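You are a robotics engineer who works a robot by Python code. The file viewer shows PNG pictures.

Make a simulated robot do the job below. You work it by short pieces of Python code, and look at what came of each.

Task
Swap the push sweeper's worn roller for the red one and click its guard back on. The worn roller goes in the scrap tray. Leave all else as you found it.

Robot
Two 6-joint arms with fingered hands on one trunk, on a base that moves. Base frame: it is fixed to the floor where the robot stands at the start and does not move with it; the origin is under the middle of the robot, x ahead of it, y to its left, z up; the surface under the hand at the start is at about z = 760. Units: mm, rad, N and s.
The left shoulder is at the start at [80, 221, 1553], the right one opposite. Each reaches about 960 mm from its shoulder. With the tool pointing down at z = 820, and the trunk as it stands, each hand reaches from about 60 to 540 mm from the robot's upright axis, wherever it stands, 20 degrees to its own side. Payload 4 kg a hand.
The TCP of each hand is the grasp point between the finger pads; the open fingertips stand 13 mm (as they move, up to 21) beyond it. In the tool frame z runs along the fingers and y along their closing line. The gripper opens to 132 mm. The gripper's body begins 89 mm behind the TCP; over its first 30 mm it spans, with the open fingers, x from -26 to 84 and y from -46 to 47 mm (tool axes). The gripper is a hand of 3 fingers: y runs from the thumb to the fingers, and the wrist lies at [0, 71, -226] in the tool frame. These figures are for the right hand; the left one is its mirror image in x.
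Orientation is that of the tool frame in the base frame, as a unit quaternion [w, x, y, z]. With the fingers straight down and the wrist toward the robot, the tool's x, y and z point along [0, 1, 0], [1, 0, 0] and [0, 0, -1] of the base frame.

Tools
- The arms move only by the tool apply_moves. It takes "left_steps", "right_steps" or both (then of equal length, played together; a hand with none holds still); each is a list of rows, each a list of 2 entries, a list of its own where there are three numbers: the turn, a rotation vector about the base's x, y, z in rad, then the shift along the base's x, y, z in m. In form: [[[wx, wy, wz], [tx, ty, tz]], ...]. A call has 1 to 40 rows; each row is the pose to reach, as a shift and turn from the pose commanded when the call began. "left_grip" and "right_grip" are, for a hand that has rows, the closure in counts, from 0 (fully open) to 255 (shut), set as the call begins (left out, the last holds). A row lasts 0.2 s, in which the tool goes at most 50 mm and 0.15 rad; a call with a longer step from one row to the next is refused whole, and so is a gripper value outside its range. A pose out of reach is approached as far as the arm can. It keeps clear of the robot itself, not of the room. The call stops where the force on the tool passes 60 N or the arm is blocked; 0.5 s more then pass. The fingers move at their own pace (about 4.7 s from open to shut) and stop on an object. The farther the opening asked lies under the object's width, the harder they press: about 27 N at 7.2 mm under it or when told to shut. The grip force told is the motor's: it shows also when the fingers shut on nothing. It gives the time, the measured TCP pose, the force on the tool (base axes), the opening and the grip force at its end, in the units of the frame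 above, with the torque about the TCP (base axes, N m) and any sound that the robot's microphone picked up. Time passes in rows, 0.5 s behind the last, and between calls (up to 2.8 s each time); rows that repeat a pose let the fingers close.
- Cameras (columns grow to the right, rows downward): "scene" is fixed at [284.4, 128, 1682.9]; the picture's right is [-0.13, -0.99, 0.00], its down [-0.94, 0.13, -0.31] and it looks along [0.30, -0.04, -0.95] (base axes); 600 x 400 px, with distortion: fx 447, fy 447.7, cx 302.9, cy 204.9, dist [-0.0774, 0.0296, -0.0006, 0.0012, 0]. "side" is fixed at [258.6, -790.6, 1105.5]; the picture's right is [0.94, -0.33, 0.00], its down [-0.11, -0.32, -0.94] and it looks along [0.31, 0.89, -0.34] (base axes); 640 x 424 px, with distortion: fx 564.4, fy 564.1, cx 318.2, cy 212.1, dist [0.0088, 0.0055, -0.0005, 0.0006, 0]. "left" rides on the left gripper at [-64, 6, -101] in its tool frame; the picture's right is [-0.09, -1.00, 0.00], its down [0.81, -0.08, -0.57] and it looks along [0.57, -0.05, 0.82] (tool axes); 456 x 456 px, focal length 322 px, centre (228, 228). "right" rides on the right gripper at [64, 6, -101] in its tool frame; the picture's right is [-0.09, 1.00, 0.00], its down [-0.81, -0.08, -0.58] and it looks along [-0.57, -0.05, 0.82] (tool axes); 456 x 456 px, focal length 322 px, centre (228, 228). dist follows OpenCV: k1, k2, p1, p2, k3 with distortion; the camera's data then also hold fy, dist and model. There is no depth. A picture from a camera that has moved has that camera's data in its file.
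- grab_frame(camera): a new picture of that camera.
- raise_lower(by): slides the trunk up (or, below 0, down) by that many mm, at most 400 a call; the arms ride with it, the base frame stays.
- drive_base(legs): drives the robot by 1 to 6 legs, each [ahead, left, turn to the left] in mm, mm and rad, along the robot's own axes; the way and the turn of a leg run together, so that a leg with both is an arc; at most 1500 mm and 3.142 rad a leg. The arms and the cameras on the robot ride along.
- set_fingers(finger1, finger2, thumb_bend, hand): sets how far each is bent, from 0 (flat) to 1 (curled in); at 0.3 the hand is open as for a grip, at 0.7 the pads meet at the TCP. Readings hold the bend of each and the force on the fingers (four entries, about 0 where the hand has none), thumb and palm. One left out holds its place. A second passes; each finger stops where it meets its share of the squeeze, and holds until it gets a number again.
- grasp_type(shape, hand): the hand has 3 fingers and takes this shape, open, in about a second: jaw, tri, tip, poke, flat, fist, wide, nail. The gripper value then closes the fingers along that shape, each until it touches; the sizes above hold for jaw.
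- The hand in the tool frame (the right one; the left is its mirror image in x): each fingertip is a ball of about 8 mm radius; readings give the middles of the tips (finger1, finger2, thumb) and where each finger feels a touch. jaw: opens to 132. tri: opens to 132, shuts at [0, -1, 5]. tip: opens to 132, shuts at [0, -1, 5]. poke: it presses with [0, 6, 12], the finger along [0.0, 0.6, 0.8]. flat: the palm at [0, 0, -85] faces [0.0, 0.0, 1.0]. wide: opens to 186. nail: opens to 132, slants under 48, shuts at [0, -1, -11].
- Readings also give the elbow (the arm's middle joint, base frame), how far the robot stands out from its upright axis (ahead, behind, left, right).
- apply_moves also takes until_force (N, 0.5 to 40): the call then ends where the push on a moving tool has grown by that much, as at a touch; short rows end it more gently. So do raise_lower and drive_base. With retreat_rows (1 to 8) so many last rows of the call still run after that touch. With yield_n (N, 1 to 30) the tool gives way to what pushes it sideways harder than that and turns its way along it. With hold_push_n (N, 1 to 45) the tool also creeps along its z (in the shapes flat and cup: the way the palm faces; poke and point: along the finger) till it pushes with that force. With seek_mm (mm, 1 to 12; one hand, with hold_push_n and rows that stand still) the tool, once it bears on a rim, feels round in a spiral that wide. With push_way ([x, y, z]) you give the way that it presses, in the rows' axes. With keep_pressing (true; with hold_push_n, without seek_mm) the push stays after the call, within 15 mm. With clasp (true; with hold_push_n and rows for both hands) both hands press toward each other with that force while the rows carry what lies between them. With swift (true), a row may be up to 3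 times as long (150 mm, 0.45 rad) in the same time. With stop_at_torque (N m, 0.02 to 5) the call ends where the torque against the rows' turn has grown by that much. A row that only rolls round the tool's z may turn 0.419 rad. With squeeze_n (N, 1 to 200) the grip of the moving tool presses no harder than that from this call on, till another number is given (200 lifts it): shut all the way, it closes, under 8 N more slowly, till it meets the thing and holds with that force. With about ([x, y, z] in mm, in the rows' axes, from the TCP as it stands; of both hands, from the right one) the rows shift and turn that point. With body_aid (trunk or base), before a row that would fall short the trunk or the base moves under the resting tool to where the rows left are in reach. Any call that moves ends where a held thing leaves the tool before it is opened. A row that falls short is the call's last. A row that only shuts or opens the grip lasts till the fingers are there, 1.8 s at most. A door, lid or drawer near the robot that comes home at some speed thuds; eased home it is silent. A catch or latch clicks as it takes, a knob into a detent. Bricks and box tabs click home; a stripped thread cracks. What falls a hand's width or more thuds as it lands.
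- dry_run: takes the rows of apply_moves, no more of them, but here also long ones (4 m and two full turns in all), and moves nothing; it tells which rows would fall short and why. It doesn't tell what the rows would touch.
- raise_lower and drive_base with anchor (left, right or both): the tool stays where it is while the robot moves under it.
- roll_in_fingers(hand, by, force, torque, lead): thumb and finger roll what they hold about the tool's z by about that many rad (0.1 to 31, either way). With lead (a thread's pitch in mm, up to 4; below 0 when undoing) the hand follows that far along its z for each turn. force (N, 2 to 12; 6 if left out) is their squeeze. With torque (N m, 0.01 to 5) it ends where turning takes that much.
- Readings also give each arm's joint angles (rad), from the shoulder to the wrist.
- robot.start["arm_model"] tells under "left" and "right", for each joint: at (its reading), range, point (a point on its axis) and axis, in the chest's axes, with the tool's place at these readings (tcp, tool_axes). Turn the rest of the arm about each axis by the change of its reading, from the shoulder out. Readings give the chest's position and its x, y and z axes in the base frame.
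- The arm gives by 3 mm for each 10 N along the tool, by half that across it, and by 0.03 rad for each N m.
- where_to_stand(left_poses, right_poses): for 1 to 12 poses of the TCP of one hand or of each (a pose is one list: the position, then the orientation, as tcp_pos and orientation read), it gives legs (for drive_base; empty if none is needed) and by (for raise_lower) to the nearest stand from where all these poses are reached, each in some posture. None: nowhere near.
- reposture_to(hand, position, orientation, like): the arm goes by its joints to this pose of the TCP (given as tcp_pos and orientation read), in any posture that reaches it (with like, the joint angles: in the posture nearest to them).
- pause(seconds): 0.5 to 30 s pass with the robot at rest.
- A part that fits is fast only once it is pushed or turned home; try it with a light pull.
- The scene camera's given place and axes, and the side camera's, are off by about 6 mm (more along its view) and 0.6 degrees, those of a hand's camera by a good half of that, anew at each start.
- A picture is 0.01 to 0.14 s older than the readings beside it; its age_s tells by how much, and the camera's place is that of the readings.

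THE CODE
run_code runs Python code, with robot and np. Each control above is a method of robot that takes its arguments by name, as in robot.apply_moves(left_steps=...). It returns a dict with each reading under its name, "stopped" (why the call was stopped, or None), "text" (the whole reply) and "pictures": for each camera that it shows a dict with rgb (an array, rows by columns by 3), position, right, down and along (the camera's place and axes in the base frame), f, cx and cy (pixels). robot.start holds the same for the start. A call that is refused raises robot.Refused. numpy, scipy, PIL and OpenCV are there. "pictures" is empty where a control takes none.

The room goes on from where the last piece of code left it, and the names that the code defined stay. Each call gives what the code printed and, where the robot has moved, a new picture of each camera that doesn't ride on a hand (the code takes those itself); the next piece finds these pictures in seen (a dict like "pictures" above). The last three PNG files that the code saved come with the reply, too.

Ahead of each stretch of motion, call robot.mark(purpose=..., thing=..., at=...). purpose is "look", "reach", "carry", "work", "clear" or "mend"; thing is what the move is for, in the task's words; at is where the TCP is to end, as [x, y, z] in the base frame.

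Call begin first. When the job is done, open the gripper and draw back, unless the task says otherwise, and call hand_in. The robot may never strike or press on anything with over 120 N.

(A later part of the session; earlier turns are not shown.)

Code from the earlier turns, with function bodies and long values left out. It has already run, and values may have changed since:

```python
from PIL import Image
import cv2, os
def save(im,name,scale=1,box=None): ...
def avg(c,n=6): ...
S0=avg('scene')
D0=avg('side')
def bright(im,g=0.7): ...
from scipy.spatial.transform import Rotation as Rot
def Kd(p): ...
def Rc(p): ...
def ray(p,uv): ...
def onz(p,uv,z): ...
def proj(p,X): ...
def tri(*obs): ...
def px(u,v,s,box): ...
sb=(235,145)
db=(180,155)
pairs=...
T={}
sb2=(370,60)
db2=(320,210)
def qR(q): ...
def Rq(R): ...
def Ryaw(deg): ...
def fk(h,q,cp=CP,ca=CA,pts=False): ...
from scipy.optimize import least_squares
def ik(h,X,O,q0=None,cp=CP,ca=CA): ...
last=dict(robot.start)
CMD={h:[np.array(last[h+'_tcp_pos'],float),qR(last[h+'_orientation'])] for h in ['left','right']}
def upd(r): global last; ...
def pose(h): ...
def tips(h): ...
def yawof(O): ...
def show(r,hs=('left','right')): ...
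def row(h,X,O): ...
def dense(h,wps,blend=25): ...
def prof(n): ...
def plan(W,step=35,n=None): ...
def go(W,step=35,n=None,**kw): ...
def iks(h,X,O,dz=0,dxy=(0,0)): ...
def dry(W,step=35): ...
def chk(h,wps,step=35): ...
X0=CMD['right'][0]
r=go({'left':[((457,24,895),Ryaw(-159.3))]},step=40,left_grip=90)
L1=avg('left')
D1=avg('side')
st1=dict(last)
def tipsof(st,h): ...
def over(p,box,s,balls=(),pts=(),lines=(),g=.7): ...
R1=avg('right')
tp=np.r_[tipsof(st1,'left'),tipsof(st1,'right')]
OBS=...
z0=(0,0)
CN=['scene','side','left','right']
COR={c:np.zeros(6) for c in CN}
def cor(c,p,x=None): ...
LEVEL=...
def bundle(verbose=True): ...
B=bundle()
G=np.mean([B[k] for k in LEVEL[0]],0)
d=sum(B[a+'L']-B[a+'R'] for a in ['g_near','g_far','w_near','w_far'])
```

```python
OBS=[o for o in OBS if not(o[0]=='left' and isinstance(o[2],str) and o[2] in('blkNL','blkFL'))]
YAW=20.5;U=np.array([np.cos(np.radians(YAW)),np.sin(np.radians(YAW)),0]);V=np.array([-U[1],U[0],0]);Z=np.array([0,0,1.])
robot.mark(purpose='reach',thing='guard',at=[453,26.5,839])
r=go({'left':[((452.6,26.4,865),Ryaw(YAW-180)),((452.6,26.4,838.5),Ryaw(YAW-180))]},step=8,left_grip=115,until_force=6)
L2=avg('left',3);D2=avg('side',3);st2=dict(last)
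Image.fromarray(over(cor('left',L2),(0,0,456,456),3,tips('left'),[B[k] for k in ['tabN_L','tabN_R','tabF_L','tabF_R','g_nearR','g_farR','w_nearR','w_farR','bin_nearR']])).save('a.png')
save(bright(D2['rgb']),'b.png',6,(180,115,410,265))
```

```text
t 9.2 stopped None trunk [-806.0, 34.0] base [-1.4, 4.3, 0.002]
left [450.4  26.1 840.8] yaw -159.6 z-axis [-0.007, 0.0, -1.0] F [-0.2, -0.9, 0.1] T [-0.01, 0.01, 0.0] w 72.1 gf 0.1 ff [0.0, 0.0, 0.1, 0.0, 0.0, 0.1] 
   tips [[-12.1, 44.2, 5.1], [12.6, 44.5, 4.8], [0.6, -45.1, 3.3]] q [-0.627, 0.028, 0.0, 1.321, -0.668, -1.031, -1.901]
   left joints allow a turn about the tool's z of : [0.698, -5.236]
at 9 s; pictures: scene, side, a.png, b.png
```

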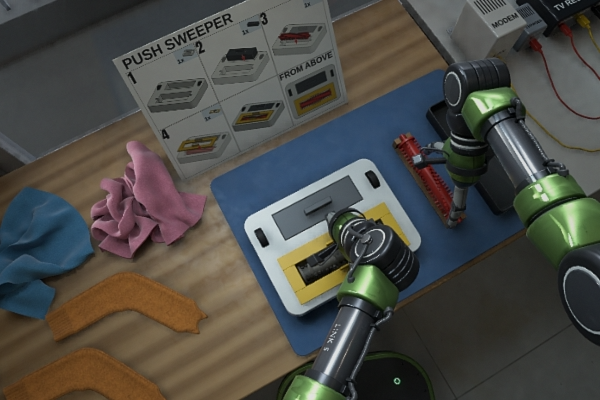

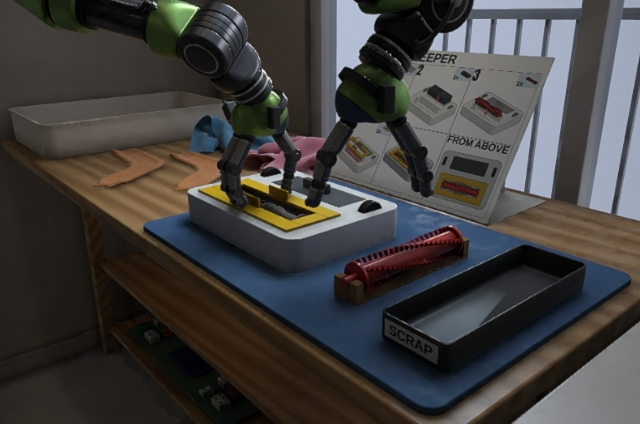

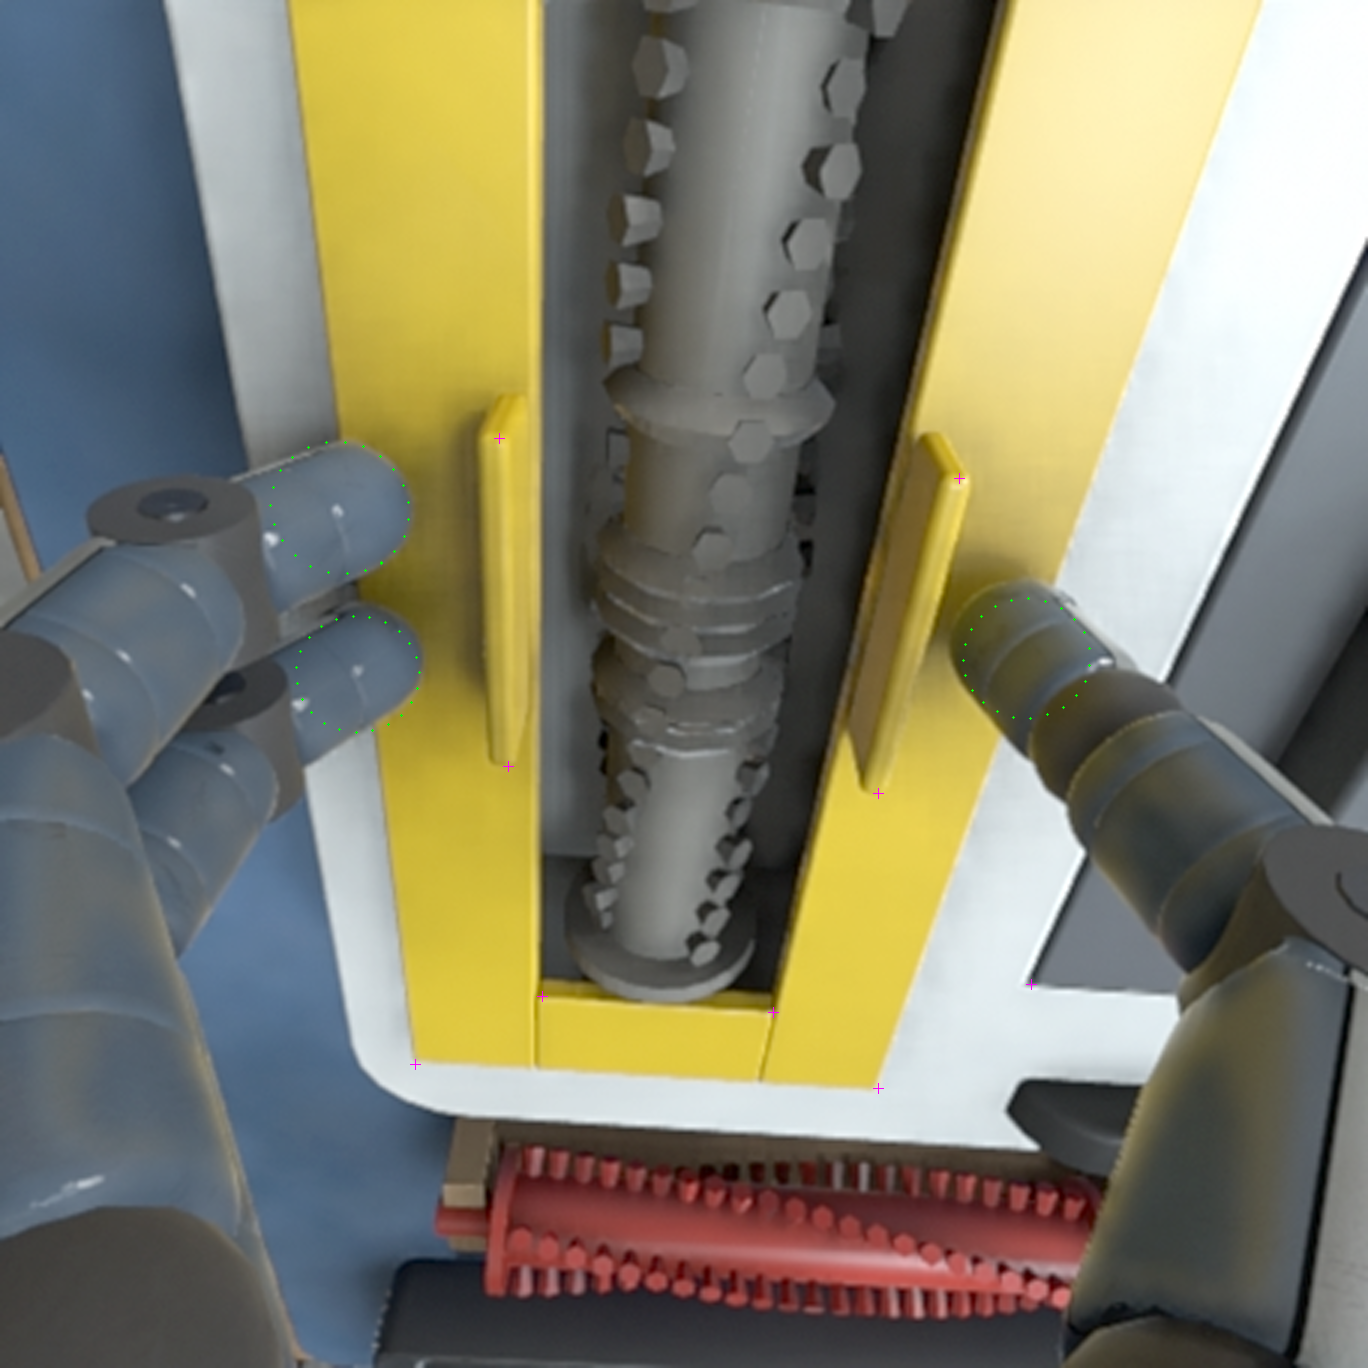

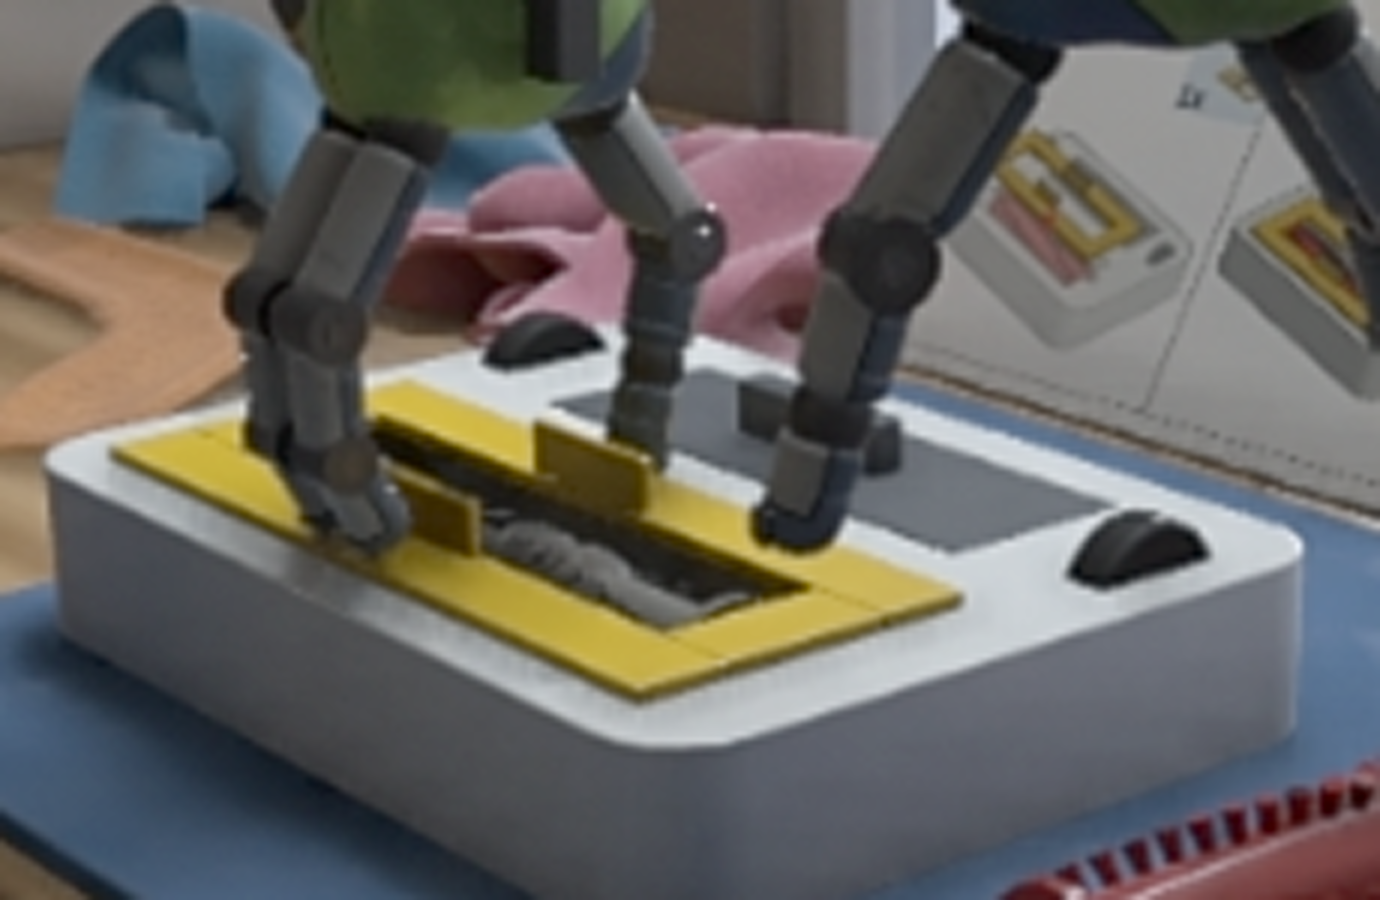

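```python
def rel(h,ds,rot=None,**kw):
    ds=np.atleast_2d(np.array(ds,float));rot=np.zeros_like(ds) if rot is None else np.atleast_2d(rot)
    r=upd(robot.apply_moves(**{h+'_steps':[[list(map(float,w)),(d/1000).tolist()] for d,w in zip(ds,rot)]},**kw))
    CMD[h]=[CMD[h][0]+ds[-1],Rot.from_rotvec(rot[-1]).as_matrix()@CMD[h][1]] if not(r['stopped'] or 'hold_push_n' in kw or 'yield_n' in kw) else list(pose(h))
    show(r,(h,));return r
r=rel('left',[[2.4,.6,-3.2]]*7,left_grip=255)
L3=avg('left',3);D3=avg('side',3);st3=dict(last)
GK=['tabN_L','tabN_R','tabF_L','tabF_R','g_nearR','g_farR','w_nearR','w_farR','bin_nearR']
Image.fromarray(over(cor('left',L3),(0,0,456,456),3,tips('left'),[B[k] for k in GK])).save('a.png')
save(bright(D3['rgb']),'b.png',6,(180,115,410,265))
```

```text
t 10.8 stopped None trunk [-806.0, 34.0] base [-1.4, 4.3, 0.002]
left [454.7  25.7 838.9] yaw -159.6 z-axis [-0.01, -0.0, -1.0] F [0.8, 0.9, 3.5] T [-0.07, 0.16, -0.03] w 52.8 gf 26.5 ff [14.2, 14.0, 0.1, 0.1, 27.3, 0.0] 
   tips [[-12.5, 35.2, 5.3], [12.2, 35.1, 5.1], [-0.4, -34.3, 3.0]] q [-0.621, 0.038, 0.0, 1.306, -0.668, -1.025, -1.899]
   left_mean force : [-0.35, 0.76, 4.36]
   left_touch : [[-11.5, 30.5, 7.8], [11.7, 30.4, 7.1], [0.7, -29.3, 3.9]]
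   right_mean force : [0.0, -0.12, -0.23]
   left joints allow a turn about the tool's z of : [0.698, -5.236]
at 11 s; pictures: scene, side, a.png, b.png
```

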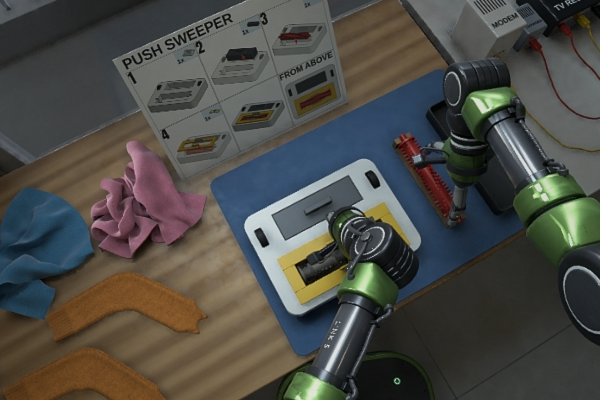

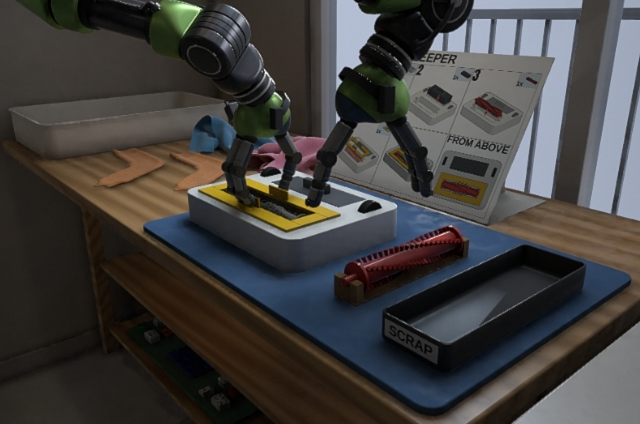

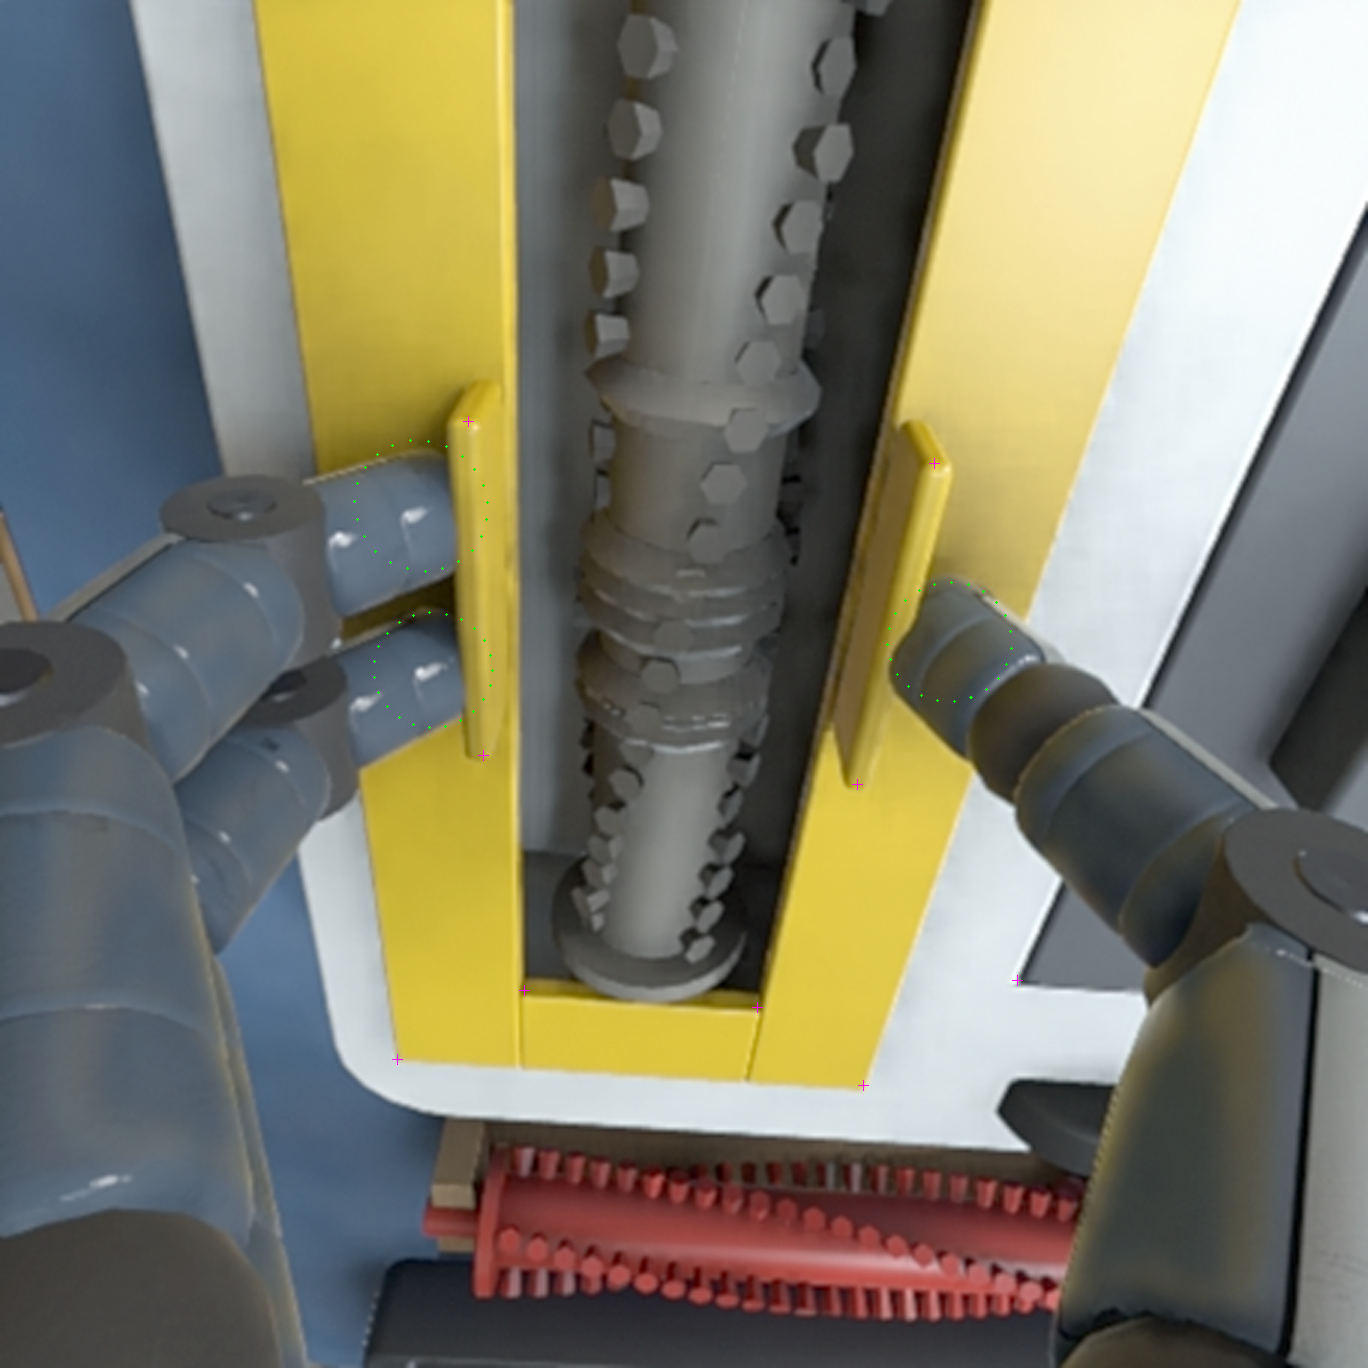

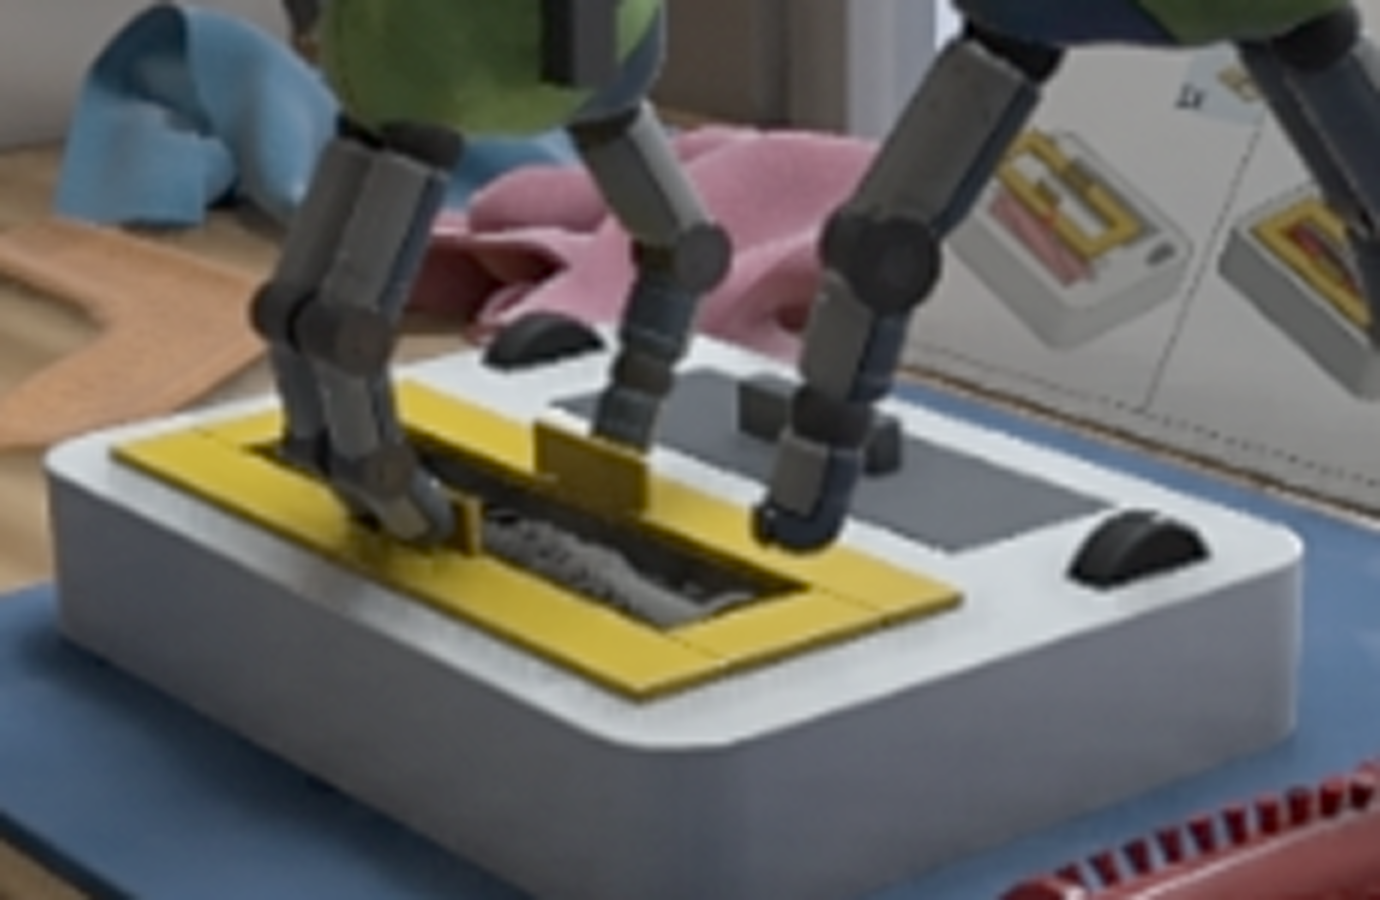

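```python
GUARD_POSE=pose('left');GUARD_CMD=[CMD['left'][0].copy(),CMD['left'][1].copy()]
robot.mark(purpose='work',thing='guard',at=[455,26,850])
r=rel('left',[[0,0,z] for z in [1.5,3,4.5,6,8,10,12,14]],until_force=24)
L4=avg('left',3);D4=avg('side',3);st4=dict(last)
Image.fromarray(over(cor('left',L4),(0,0,456,456),2,tips('left'),[B[k] for k in GK])).save('a.png')
save(bright(D4['rgb']),'b.png',6,(180,135,410,285))
```

```text
t 12.9 stopped None trunk [-806.0, 34.0] base [-1.4, 4.3, 0.002]
left [452.4  26.1 850.6] yaw -159.6 z-axis [-0.003, 0.002, -1.0] F [0.0, 0.1, -0.3] T [-0.03, -0.01, -0.02] w 52.7 gf 27.1 ff [14.2, 13.7, 0.0, 0.0, 28.2, 0.1] 
   tips [[-12.5, 35.2, 5.3], [12.2, 35.1, 5.1], [-0.4, -34.3, 3.0]] q [-0.625, 0.023, 0.0, 1.36, -0.661, -1.054, -1.922]
   left_touch : [[-11.9, 28.9, 5.4], [11.9, 29.7, 5.0], [-0.3, -29.2, 3.5]]
   left joints allow a turn about the tool's z of : [0.698, -5.236]
   heard : pop
at 13 s; pictures: scene, side, a.png, b.png
```

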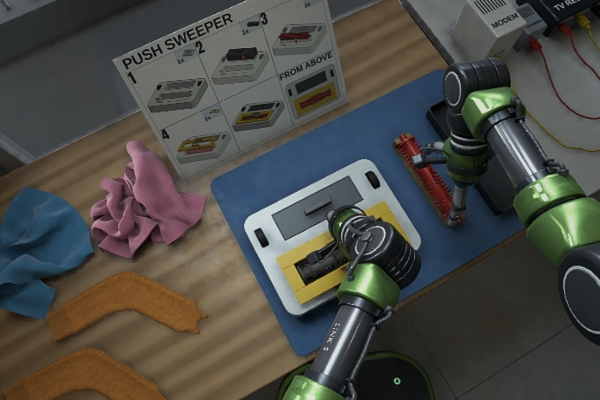

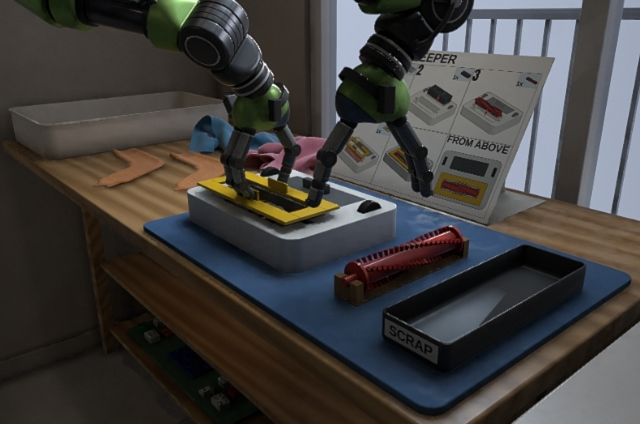

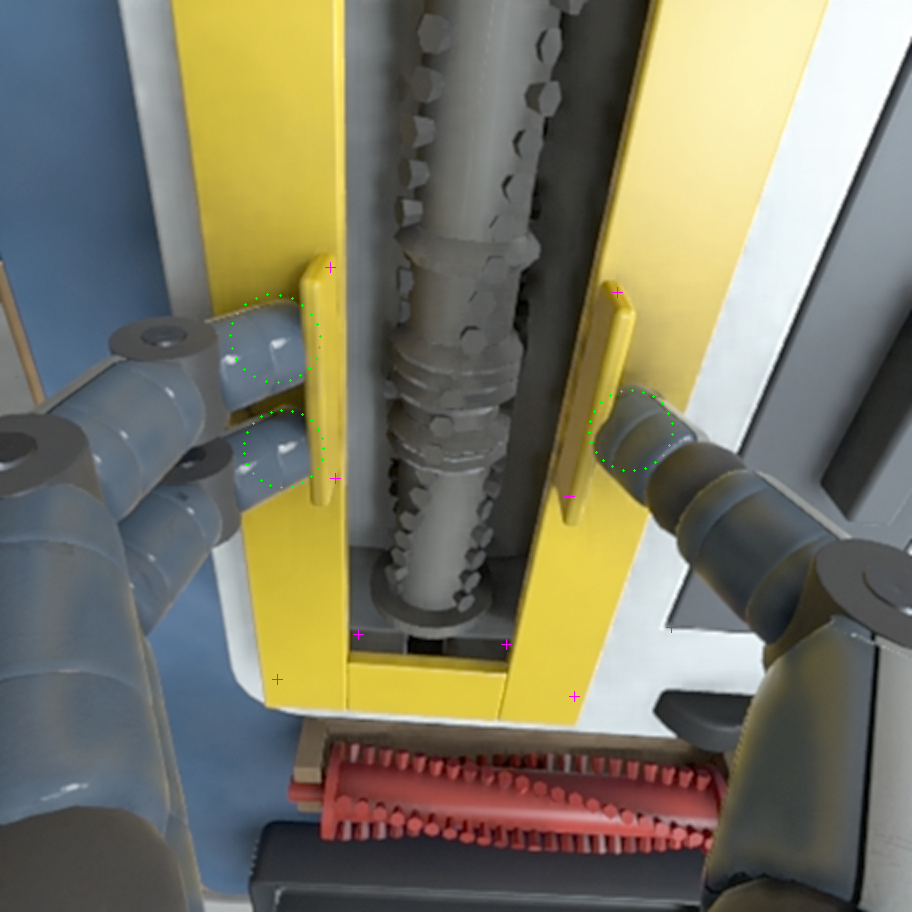

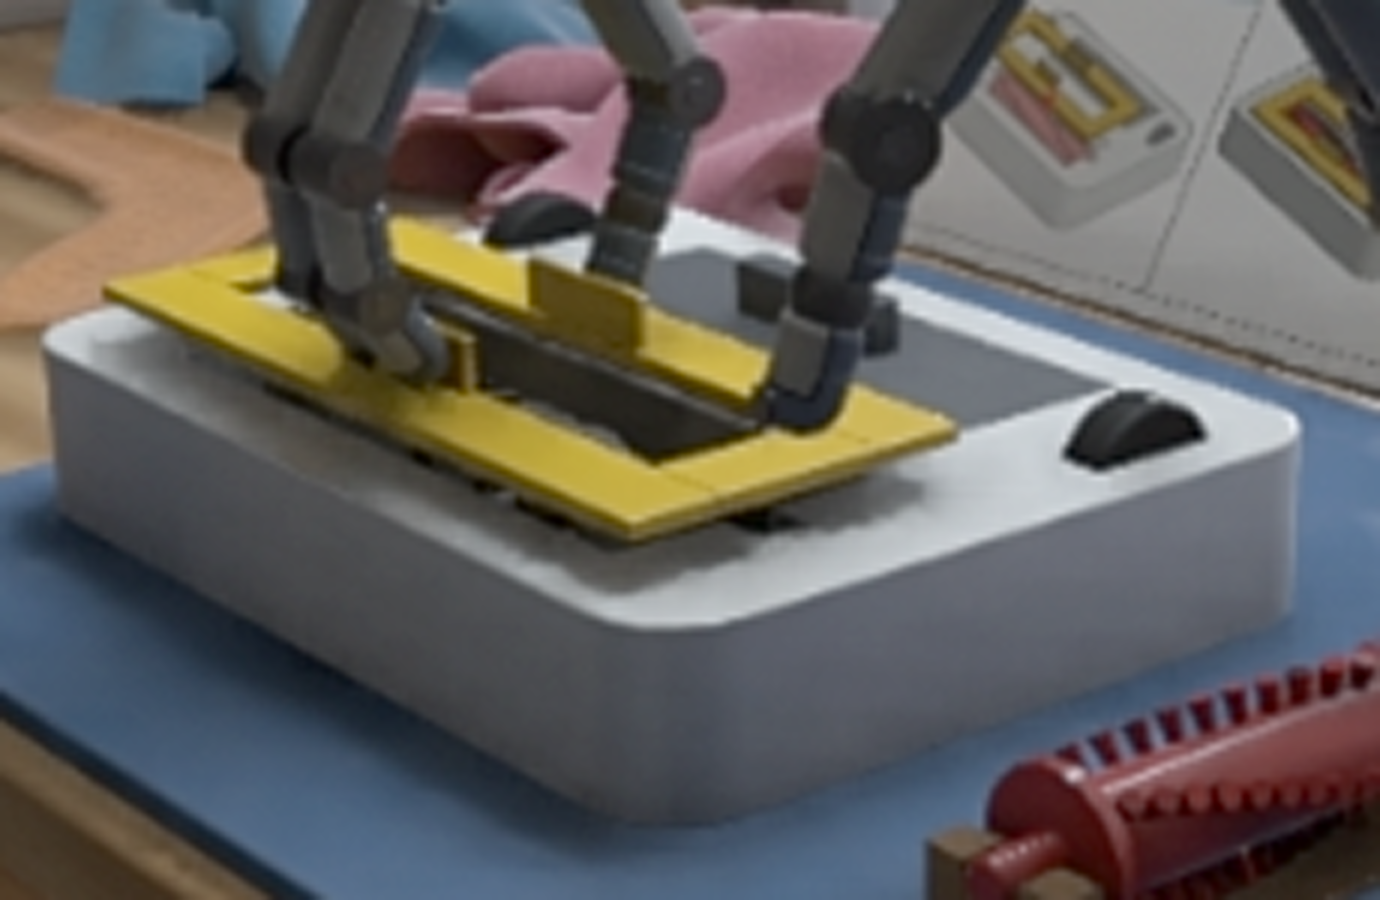

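```python
park=np.array([453,26,975.])+270*V+30*U
W=[((453,27,900),Ryaw(YAW-180),45),(park,Ryaw(-148))]
dry({'left':W})
robot.mark(purpose='carry',thing='guard',at=park.tolist())
r=go({'left':W},step=35)
S5=avg('scene',10);D5=avg('side',10);L5=avg('left',5)
save(bright(S5['rgb']),'a.png',7,(235,145,435,325))
save(bright(D5['rgb']),'b.png',6,(180,155,410,285))
save(bright(L5['rgb']),'c.png',3)
```

```text
{'left_steps': 13}
every row is in reach
left fingertips at the last pose, as now bent (base frame): [[349.0, 279.0, 972.0], [361.0, 259.0, 972.0], [414.0, 306.0, 974.0]]
t 16.0 stopped None trunk [-806.0, 34.0] base [-1.4, 4.3, 0.002]
left [384.5 288.3 976.8] yaw -148.1 z-axis [-0.003, -0.005, -1.0] F [0.0, -0.2, -0.2] T [-0.02, -0.01, 0.02] w 52.7 gf 26.6 ff [14.2, 13.6, 0.1, 0.0, 27.8, 0.0] 
   tips [[-12.5, 35.2, 5.3], [12.2, 35.1, 5.1], [-0.4, -34.3, 3.0]] q [0.127, -0.367, 0.0, 2.091, -0.305, -1.094, -2.656]
   left_touch : [[-12.0, 29.5, 4.7], [10.6, 29.5, 4.8], [0.5, -28.5, 4.0]]
   left joints allow a turn about the tool's z of : [0.175, -1.396]
at 16 s; pictures: scene, side, a.png, b.png, c.png
```

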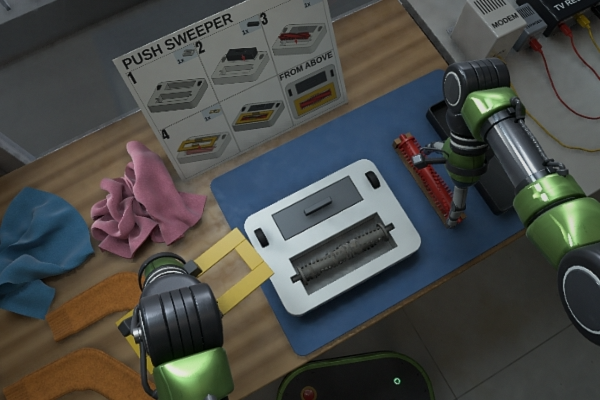

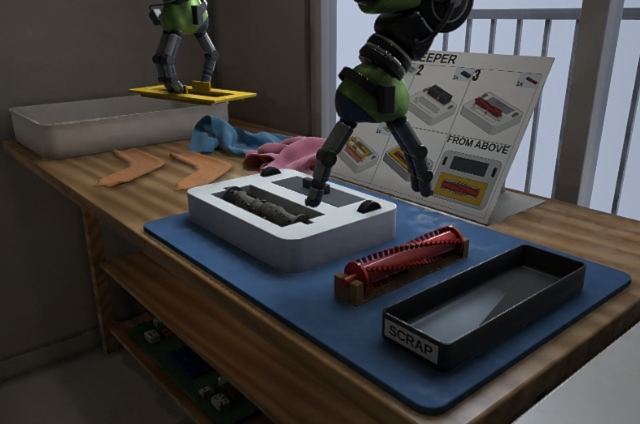

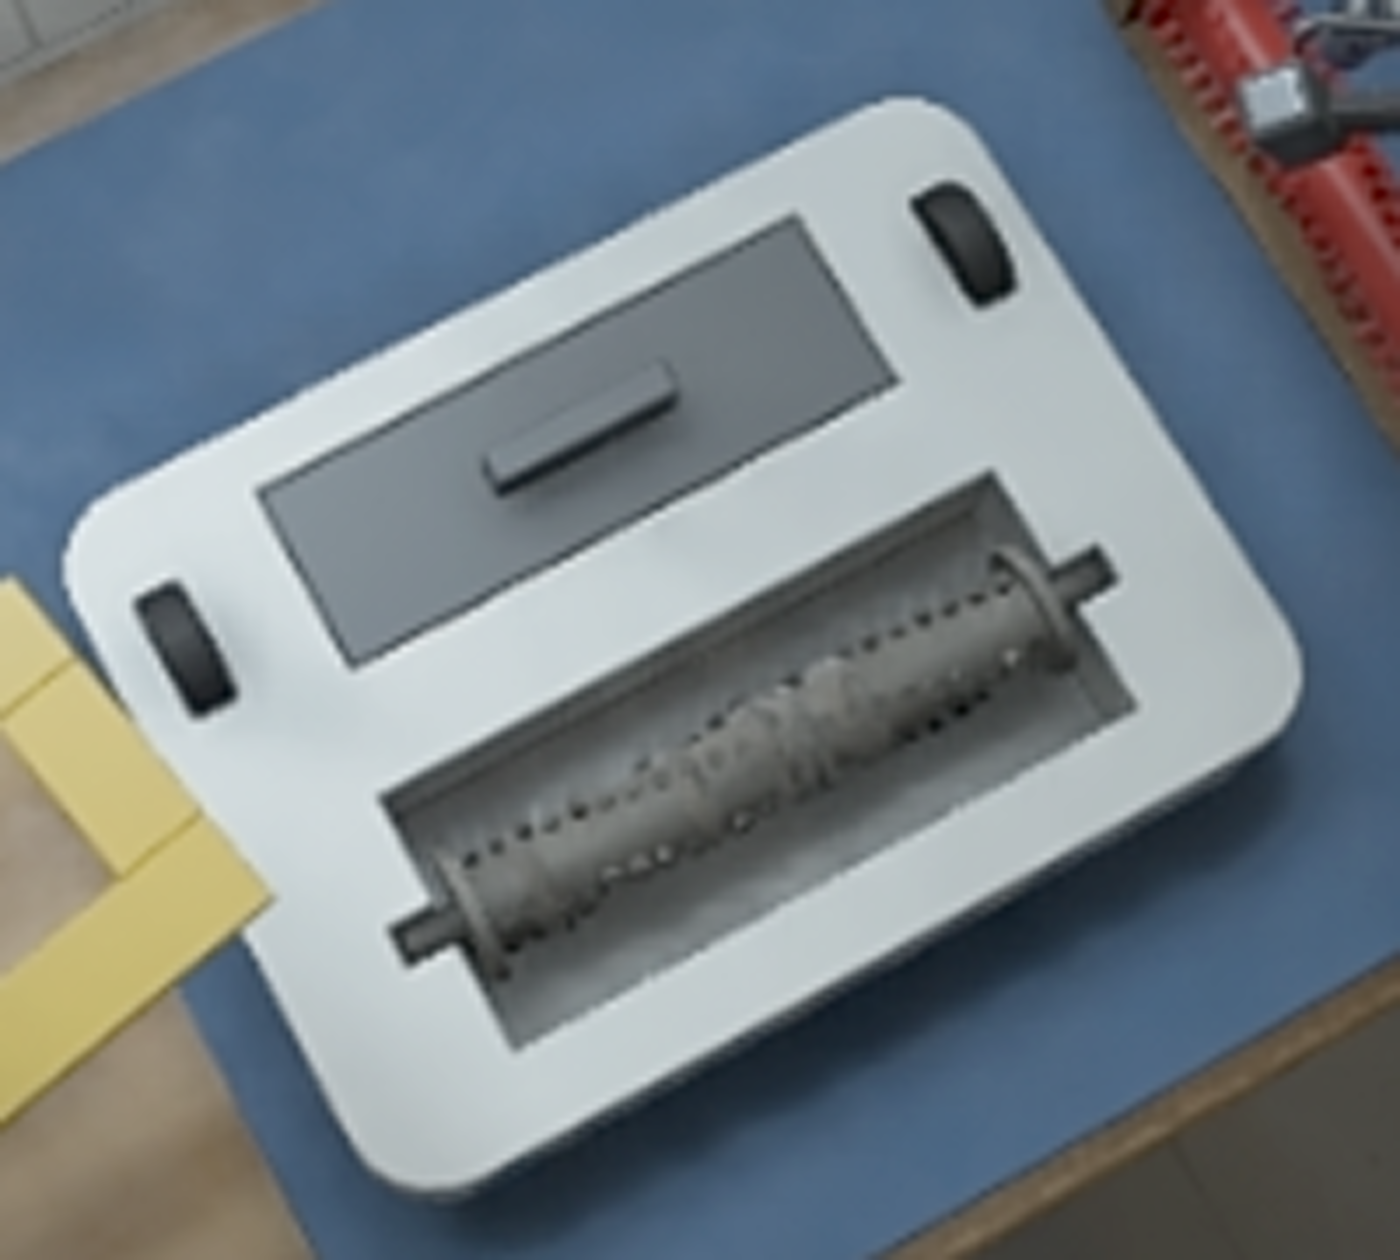

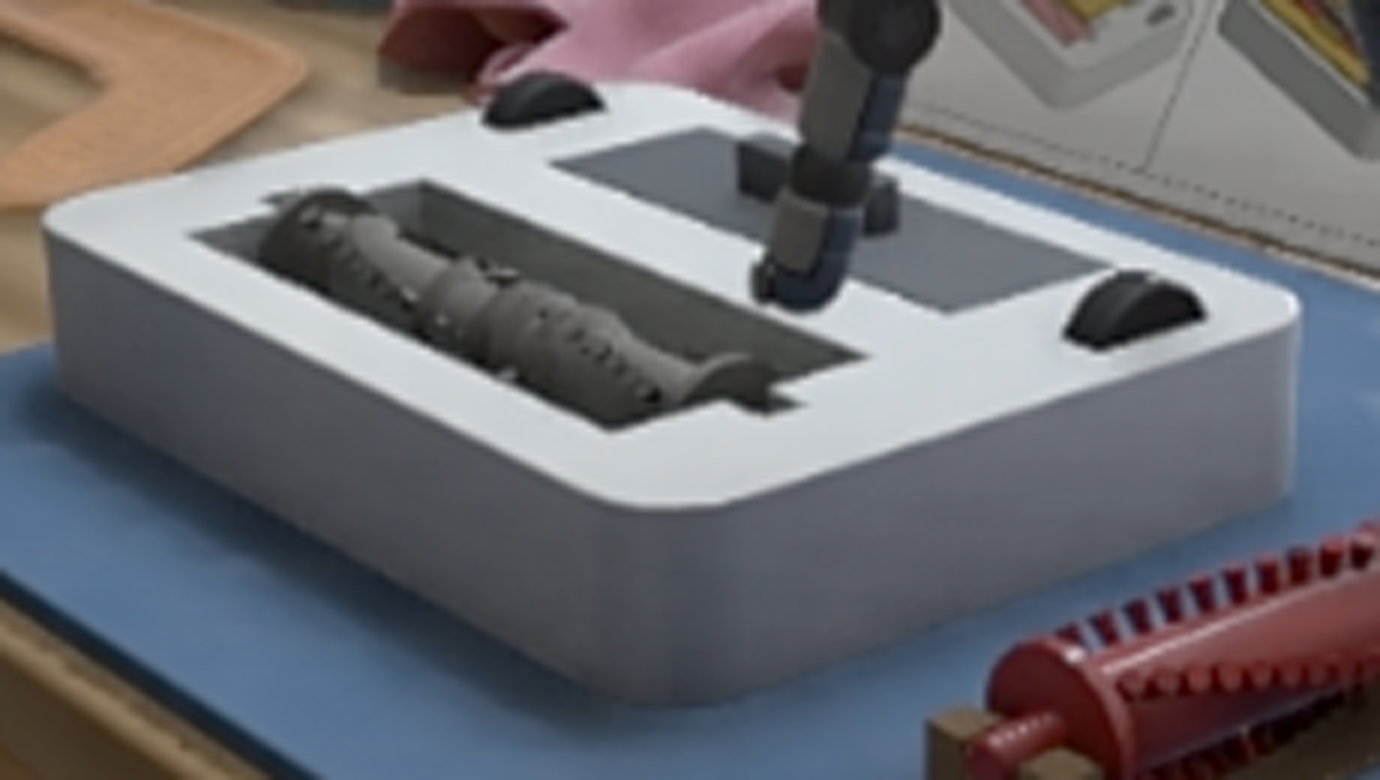

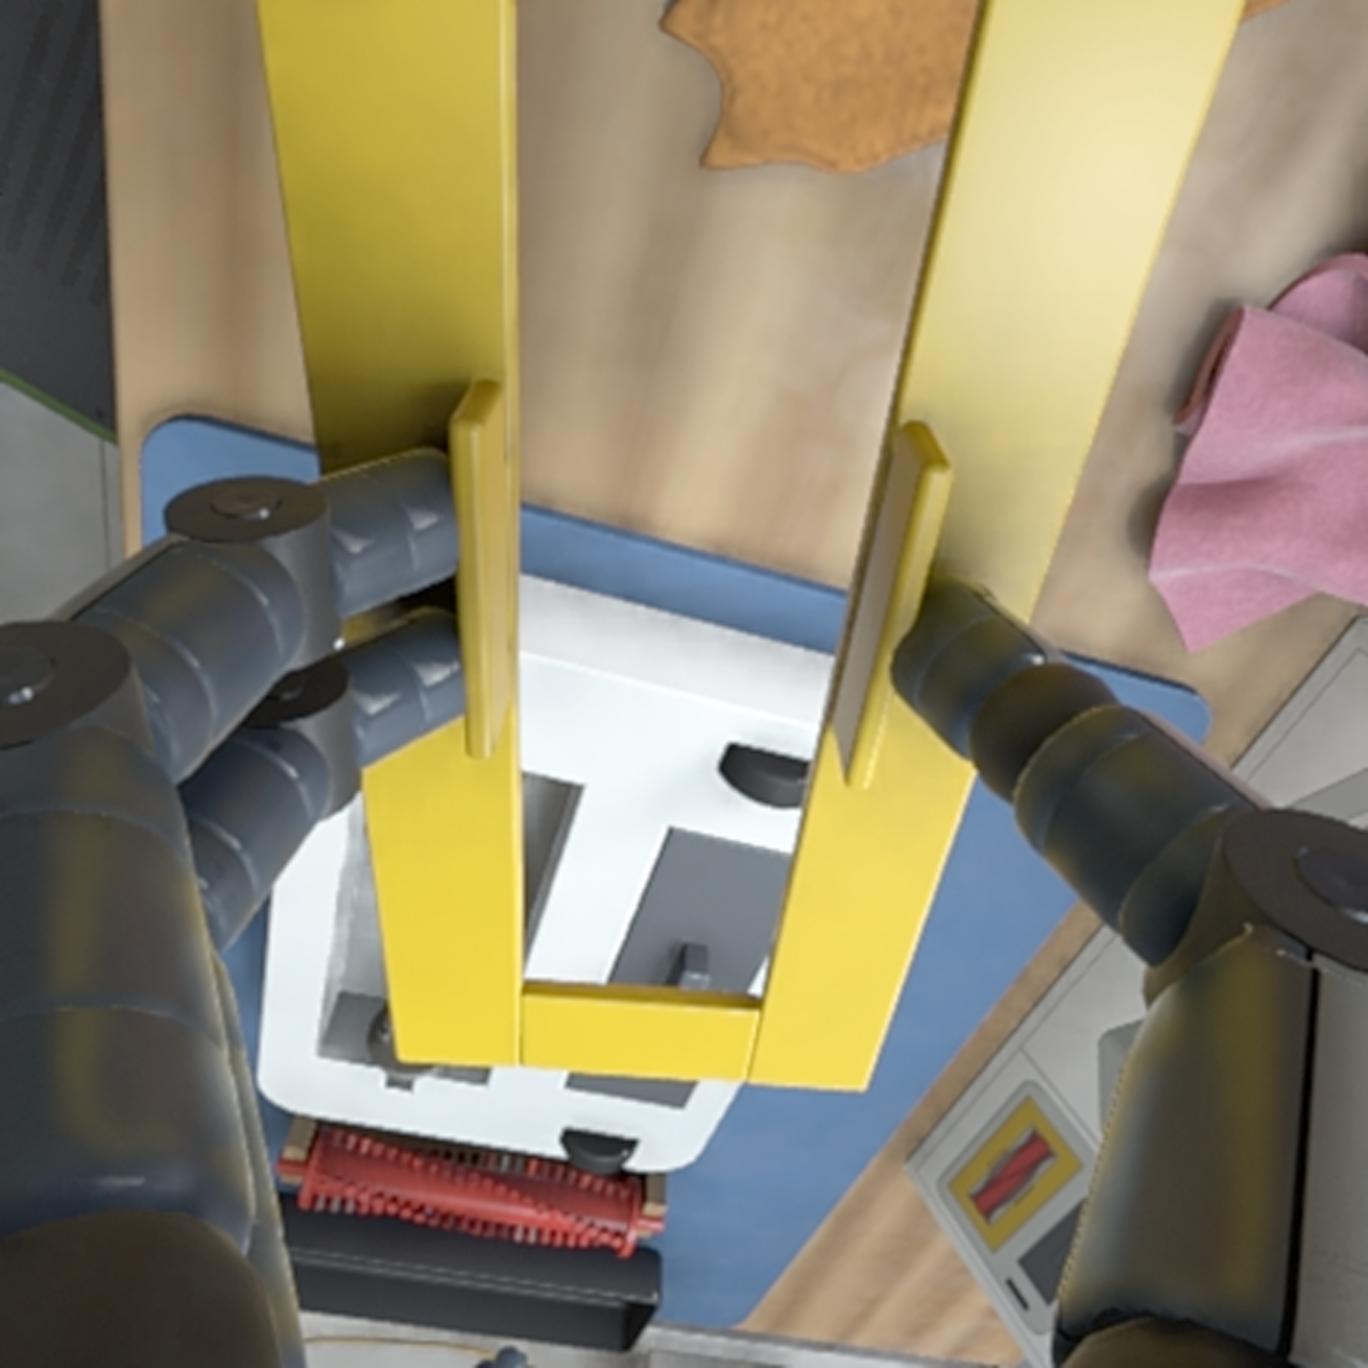

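```python
Sc=cor('scene',S5);Dc=cor('side',D5)
def uvz(X,C=None):
    d=np.array(X)-(G if C is None else C);return np.array([d@U,d@V,X[2]])
Wl={}
for k,(a,b) in dict(nearL=((516,1053),(187,236)),nearR=((1139,707),(611,432)),farR=((994,468),(872,355)),farL=((378,795),(421,180)),
  sRn=((1120,577),(768,415)),sRf=((1099,542),(807,404)),sLn=((405,967),(262,200)),sLf=((387,929),(297,191)),
  bin_farL=((256,490),(703,127)),bin_nearL=((354,670),(548,163)),bin_nearR=((899,381),(949,313)),bin_farR=((796,212),(1108,263))).items():
    X,e=tri((Sc,px(*a,7,sb)),(Dc,px(*b,6,db)));Wl[k]=X;print(k,X,e,uvz(X),uvz(onz(Sc,px(*a,7,sb),819.5)))
WC=np.mean([Wl[k] for k in ['nearL','nearR','farR','farL']],0);print(WC)
d=Wl['nearL']-Wl['nearR']+Wl['farL']-Wl['farR'];print(np.degrees(np.arctan2(-d[0],d[1])))
def ortho(p,C,z,ur,vr,s=4):
    us=np.arange(ur[1],ur[0],-1/s);vs=np.arange(vr[1],vr[0],-1/s)
    Pp=np.array([C[0],C[1],z])+us[:,None,None]*U+vs[None,:,None]*V
    m=proj(p,Pp.reshape(-1,3)).reshape(len(us),len(vs),2).astype(np.float32)
    return cv2.remap(p['rgb'],m[...,0],m[...,1],cv2.INTER_CUBIC)
def grid(im,ur,vr,s,st=10):
    im=im.copy()
    for u in range(int(np.ceil(ur[0]/st))*st,ur[1]+1,st):
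        for v in range(int(np.ceil(vr[0]/st))*st,vr[1]+1,st):
            cv2.circle(im,(int((vr[1]-v)*s),int((ur[1]-u)*s)),2 if u==0 or v%50==0 else 1,(0,255,0) if u and v else (255,0,255),-1)
    return im
def shift(pa,pb,C,z,ur,vr,mask=None,s=2):
    a=cv2.cvtColor(ortho(pa,C,z,ur,vr,s),cv2.COLOR_RGB2GRAY).astype(np.float32);b=cv2.cvtColor(ortho(pb,C,z,ur,vr,s),cv2.COLOR_RGB2GRAY).astype(np.float32)
    us=np.arange(ur[1],ur[0],-1/s);vs=np.arange(vr[1],vr[0],-1/s)
    m=np.ones(a.shape,np.uint8) if mask is None else mask(us[:,None],vs[None,:]).astype(np.uint8)
    cc,M=cv2.findTransformECC(a,b,np.eye(2,3,dtype=np.float32),cv2.MOTION_EUCLIDEAN,(3,200,1e-7),m,5)
    c=np.array([vr[1]*s,ur[1]*s,1]);d=(M@c-c[:2])/s
    return dict(du=round(-d[1],2),dv=round(-d[0],2),dyaw=round(float(-np.degrees(np.arctan2(M[1,0],M[0,0]))),2),cc=round(cc,3))
print('sweeper moved',shift(cor('scene',S0),Sc,G,819.5,(-85,175),(-165,165),lambda u,v:~((abs(u)<58)&(abs(v)<130))&~((v>130)&(u<95))))
Image.fromarray(grid(bright(ortho(Sc,G,819.5,(-60,60),(-130,130),5)),(-60,60),(-130,130),5)).save('a.png')
Image.fromarray(grid(bright(ortho(cor('left',L1),G,805,(-60,60),(-130,130),5)),(-60,60),(-130,130),5)).save('b.png')
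RC=(B['pinF']+B['pinN'])/2;print(RC,np.linalg.norm(B['pinF']-B['pinN']),uvz(B['pinF']),uvz(B['pinN']))
Image.fromarray(np.hstack([grid(bright(ortho(cor(c,p),RC,797,(-130,130),(-35,35),5)),(-130,130),(-35,35),5) for c,p in [('left',L1),('right',R1),('scene',S5)]])).save('c.png')
```

```text
nearL [381.34 106.43 818.03] [1.1, 1.1] [-39.33 100.42 818.03] [-40.42 100.99 819.5 ]
nearR [450.08 -80.82 819.41] [0.1, 0.1] [-40.51 -99.04 819.41] [-40.42 -99.08 819.5 ]
farR [524.87 -53.55 819.49] [0.1, 0.1] [ 39.09 -99.69 819.49] [ 39.21 -99.78 819.5 ]
farL [455.42 134.46 818.31] [0.7, 0.7] [ 39.89 100.73 818.31] [ 40.29 100.46 819.5 ]
sRn [487.9  -83.09 819.33] [0.2, 0.2] [  -5.88 -114.41  819.33] [  -5.76 -114.46  819.5 ]
sRf [498.95 -79.23 819.23] [0.1, 0.1] [   5.82 -114.67  819.23] [   5.91 -114.67  819.5 ]
sLn [407.97 133.32 817.69] [0.2, 0.2] [ -4.96 116.28 817.69] [ -5.39 116.46 819.5 ]
sLf [418.85 136.83 818.16] [0.1, 0.1] [  6.46 115.76 818.16] [  6.17 115.87 819.5 ]
bin_farL [548.26 157.53 818.33] [0.6, 0.6] [134.92  89.83 818.33] [135.14  89.57 819.5 ]
bin_nearL [492.81 136.28 818.6 ] [0.4, 0.4] [ 75.54  89.34 818.6 ] [ 74.98  89.62 819.5 ]
bin_nearR [554.37 -31.11 819.53] [0.4, 0.4] [ 74.59 -89.01 819.53] [ 74.96 -89.3  819.5 ]
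bin_farR [609.02 -10.06 820.3 ] [1.5, 1.5] [133.15 -88.43 820.3 ] [134.63 -89.63 819.5 ]
[452.93  26.63 818.81]
20.21618438795921
sweeper moved {'du': np.float64(-0.54), 'dv': np.float64(0.59), 'dyaw': -0.26, 'cc': 0.983}
[ 591.6  -184.91  796.57] 227.29604628672084 [ 169.25 -246.12  796.57] [ -58.05 -246.08  796.57]
at 16 s; pictures: a.png, b.png, c.png
```

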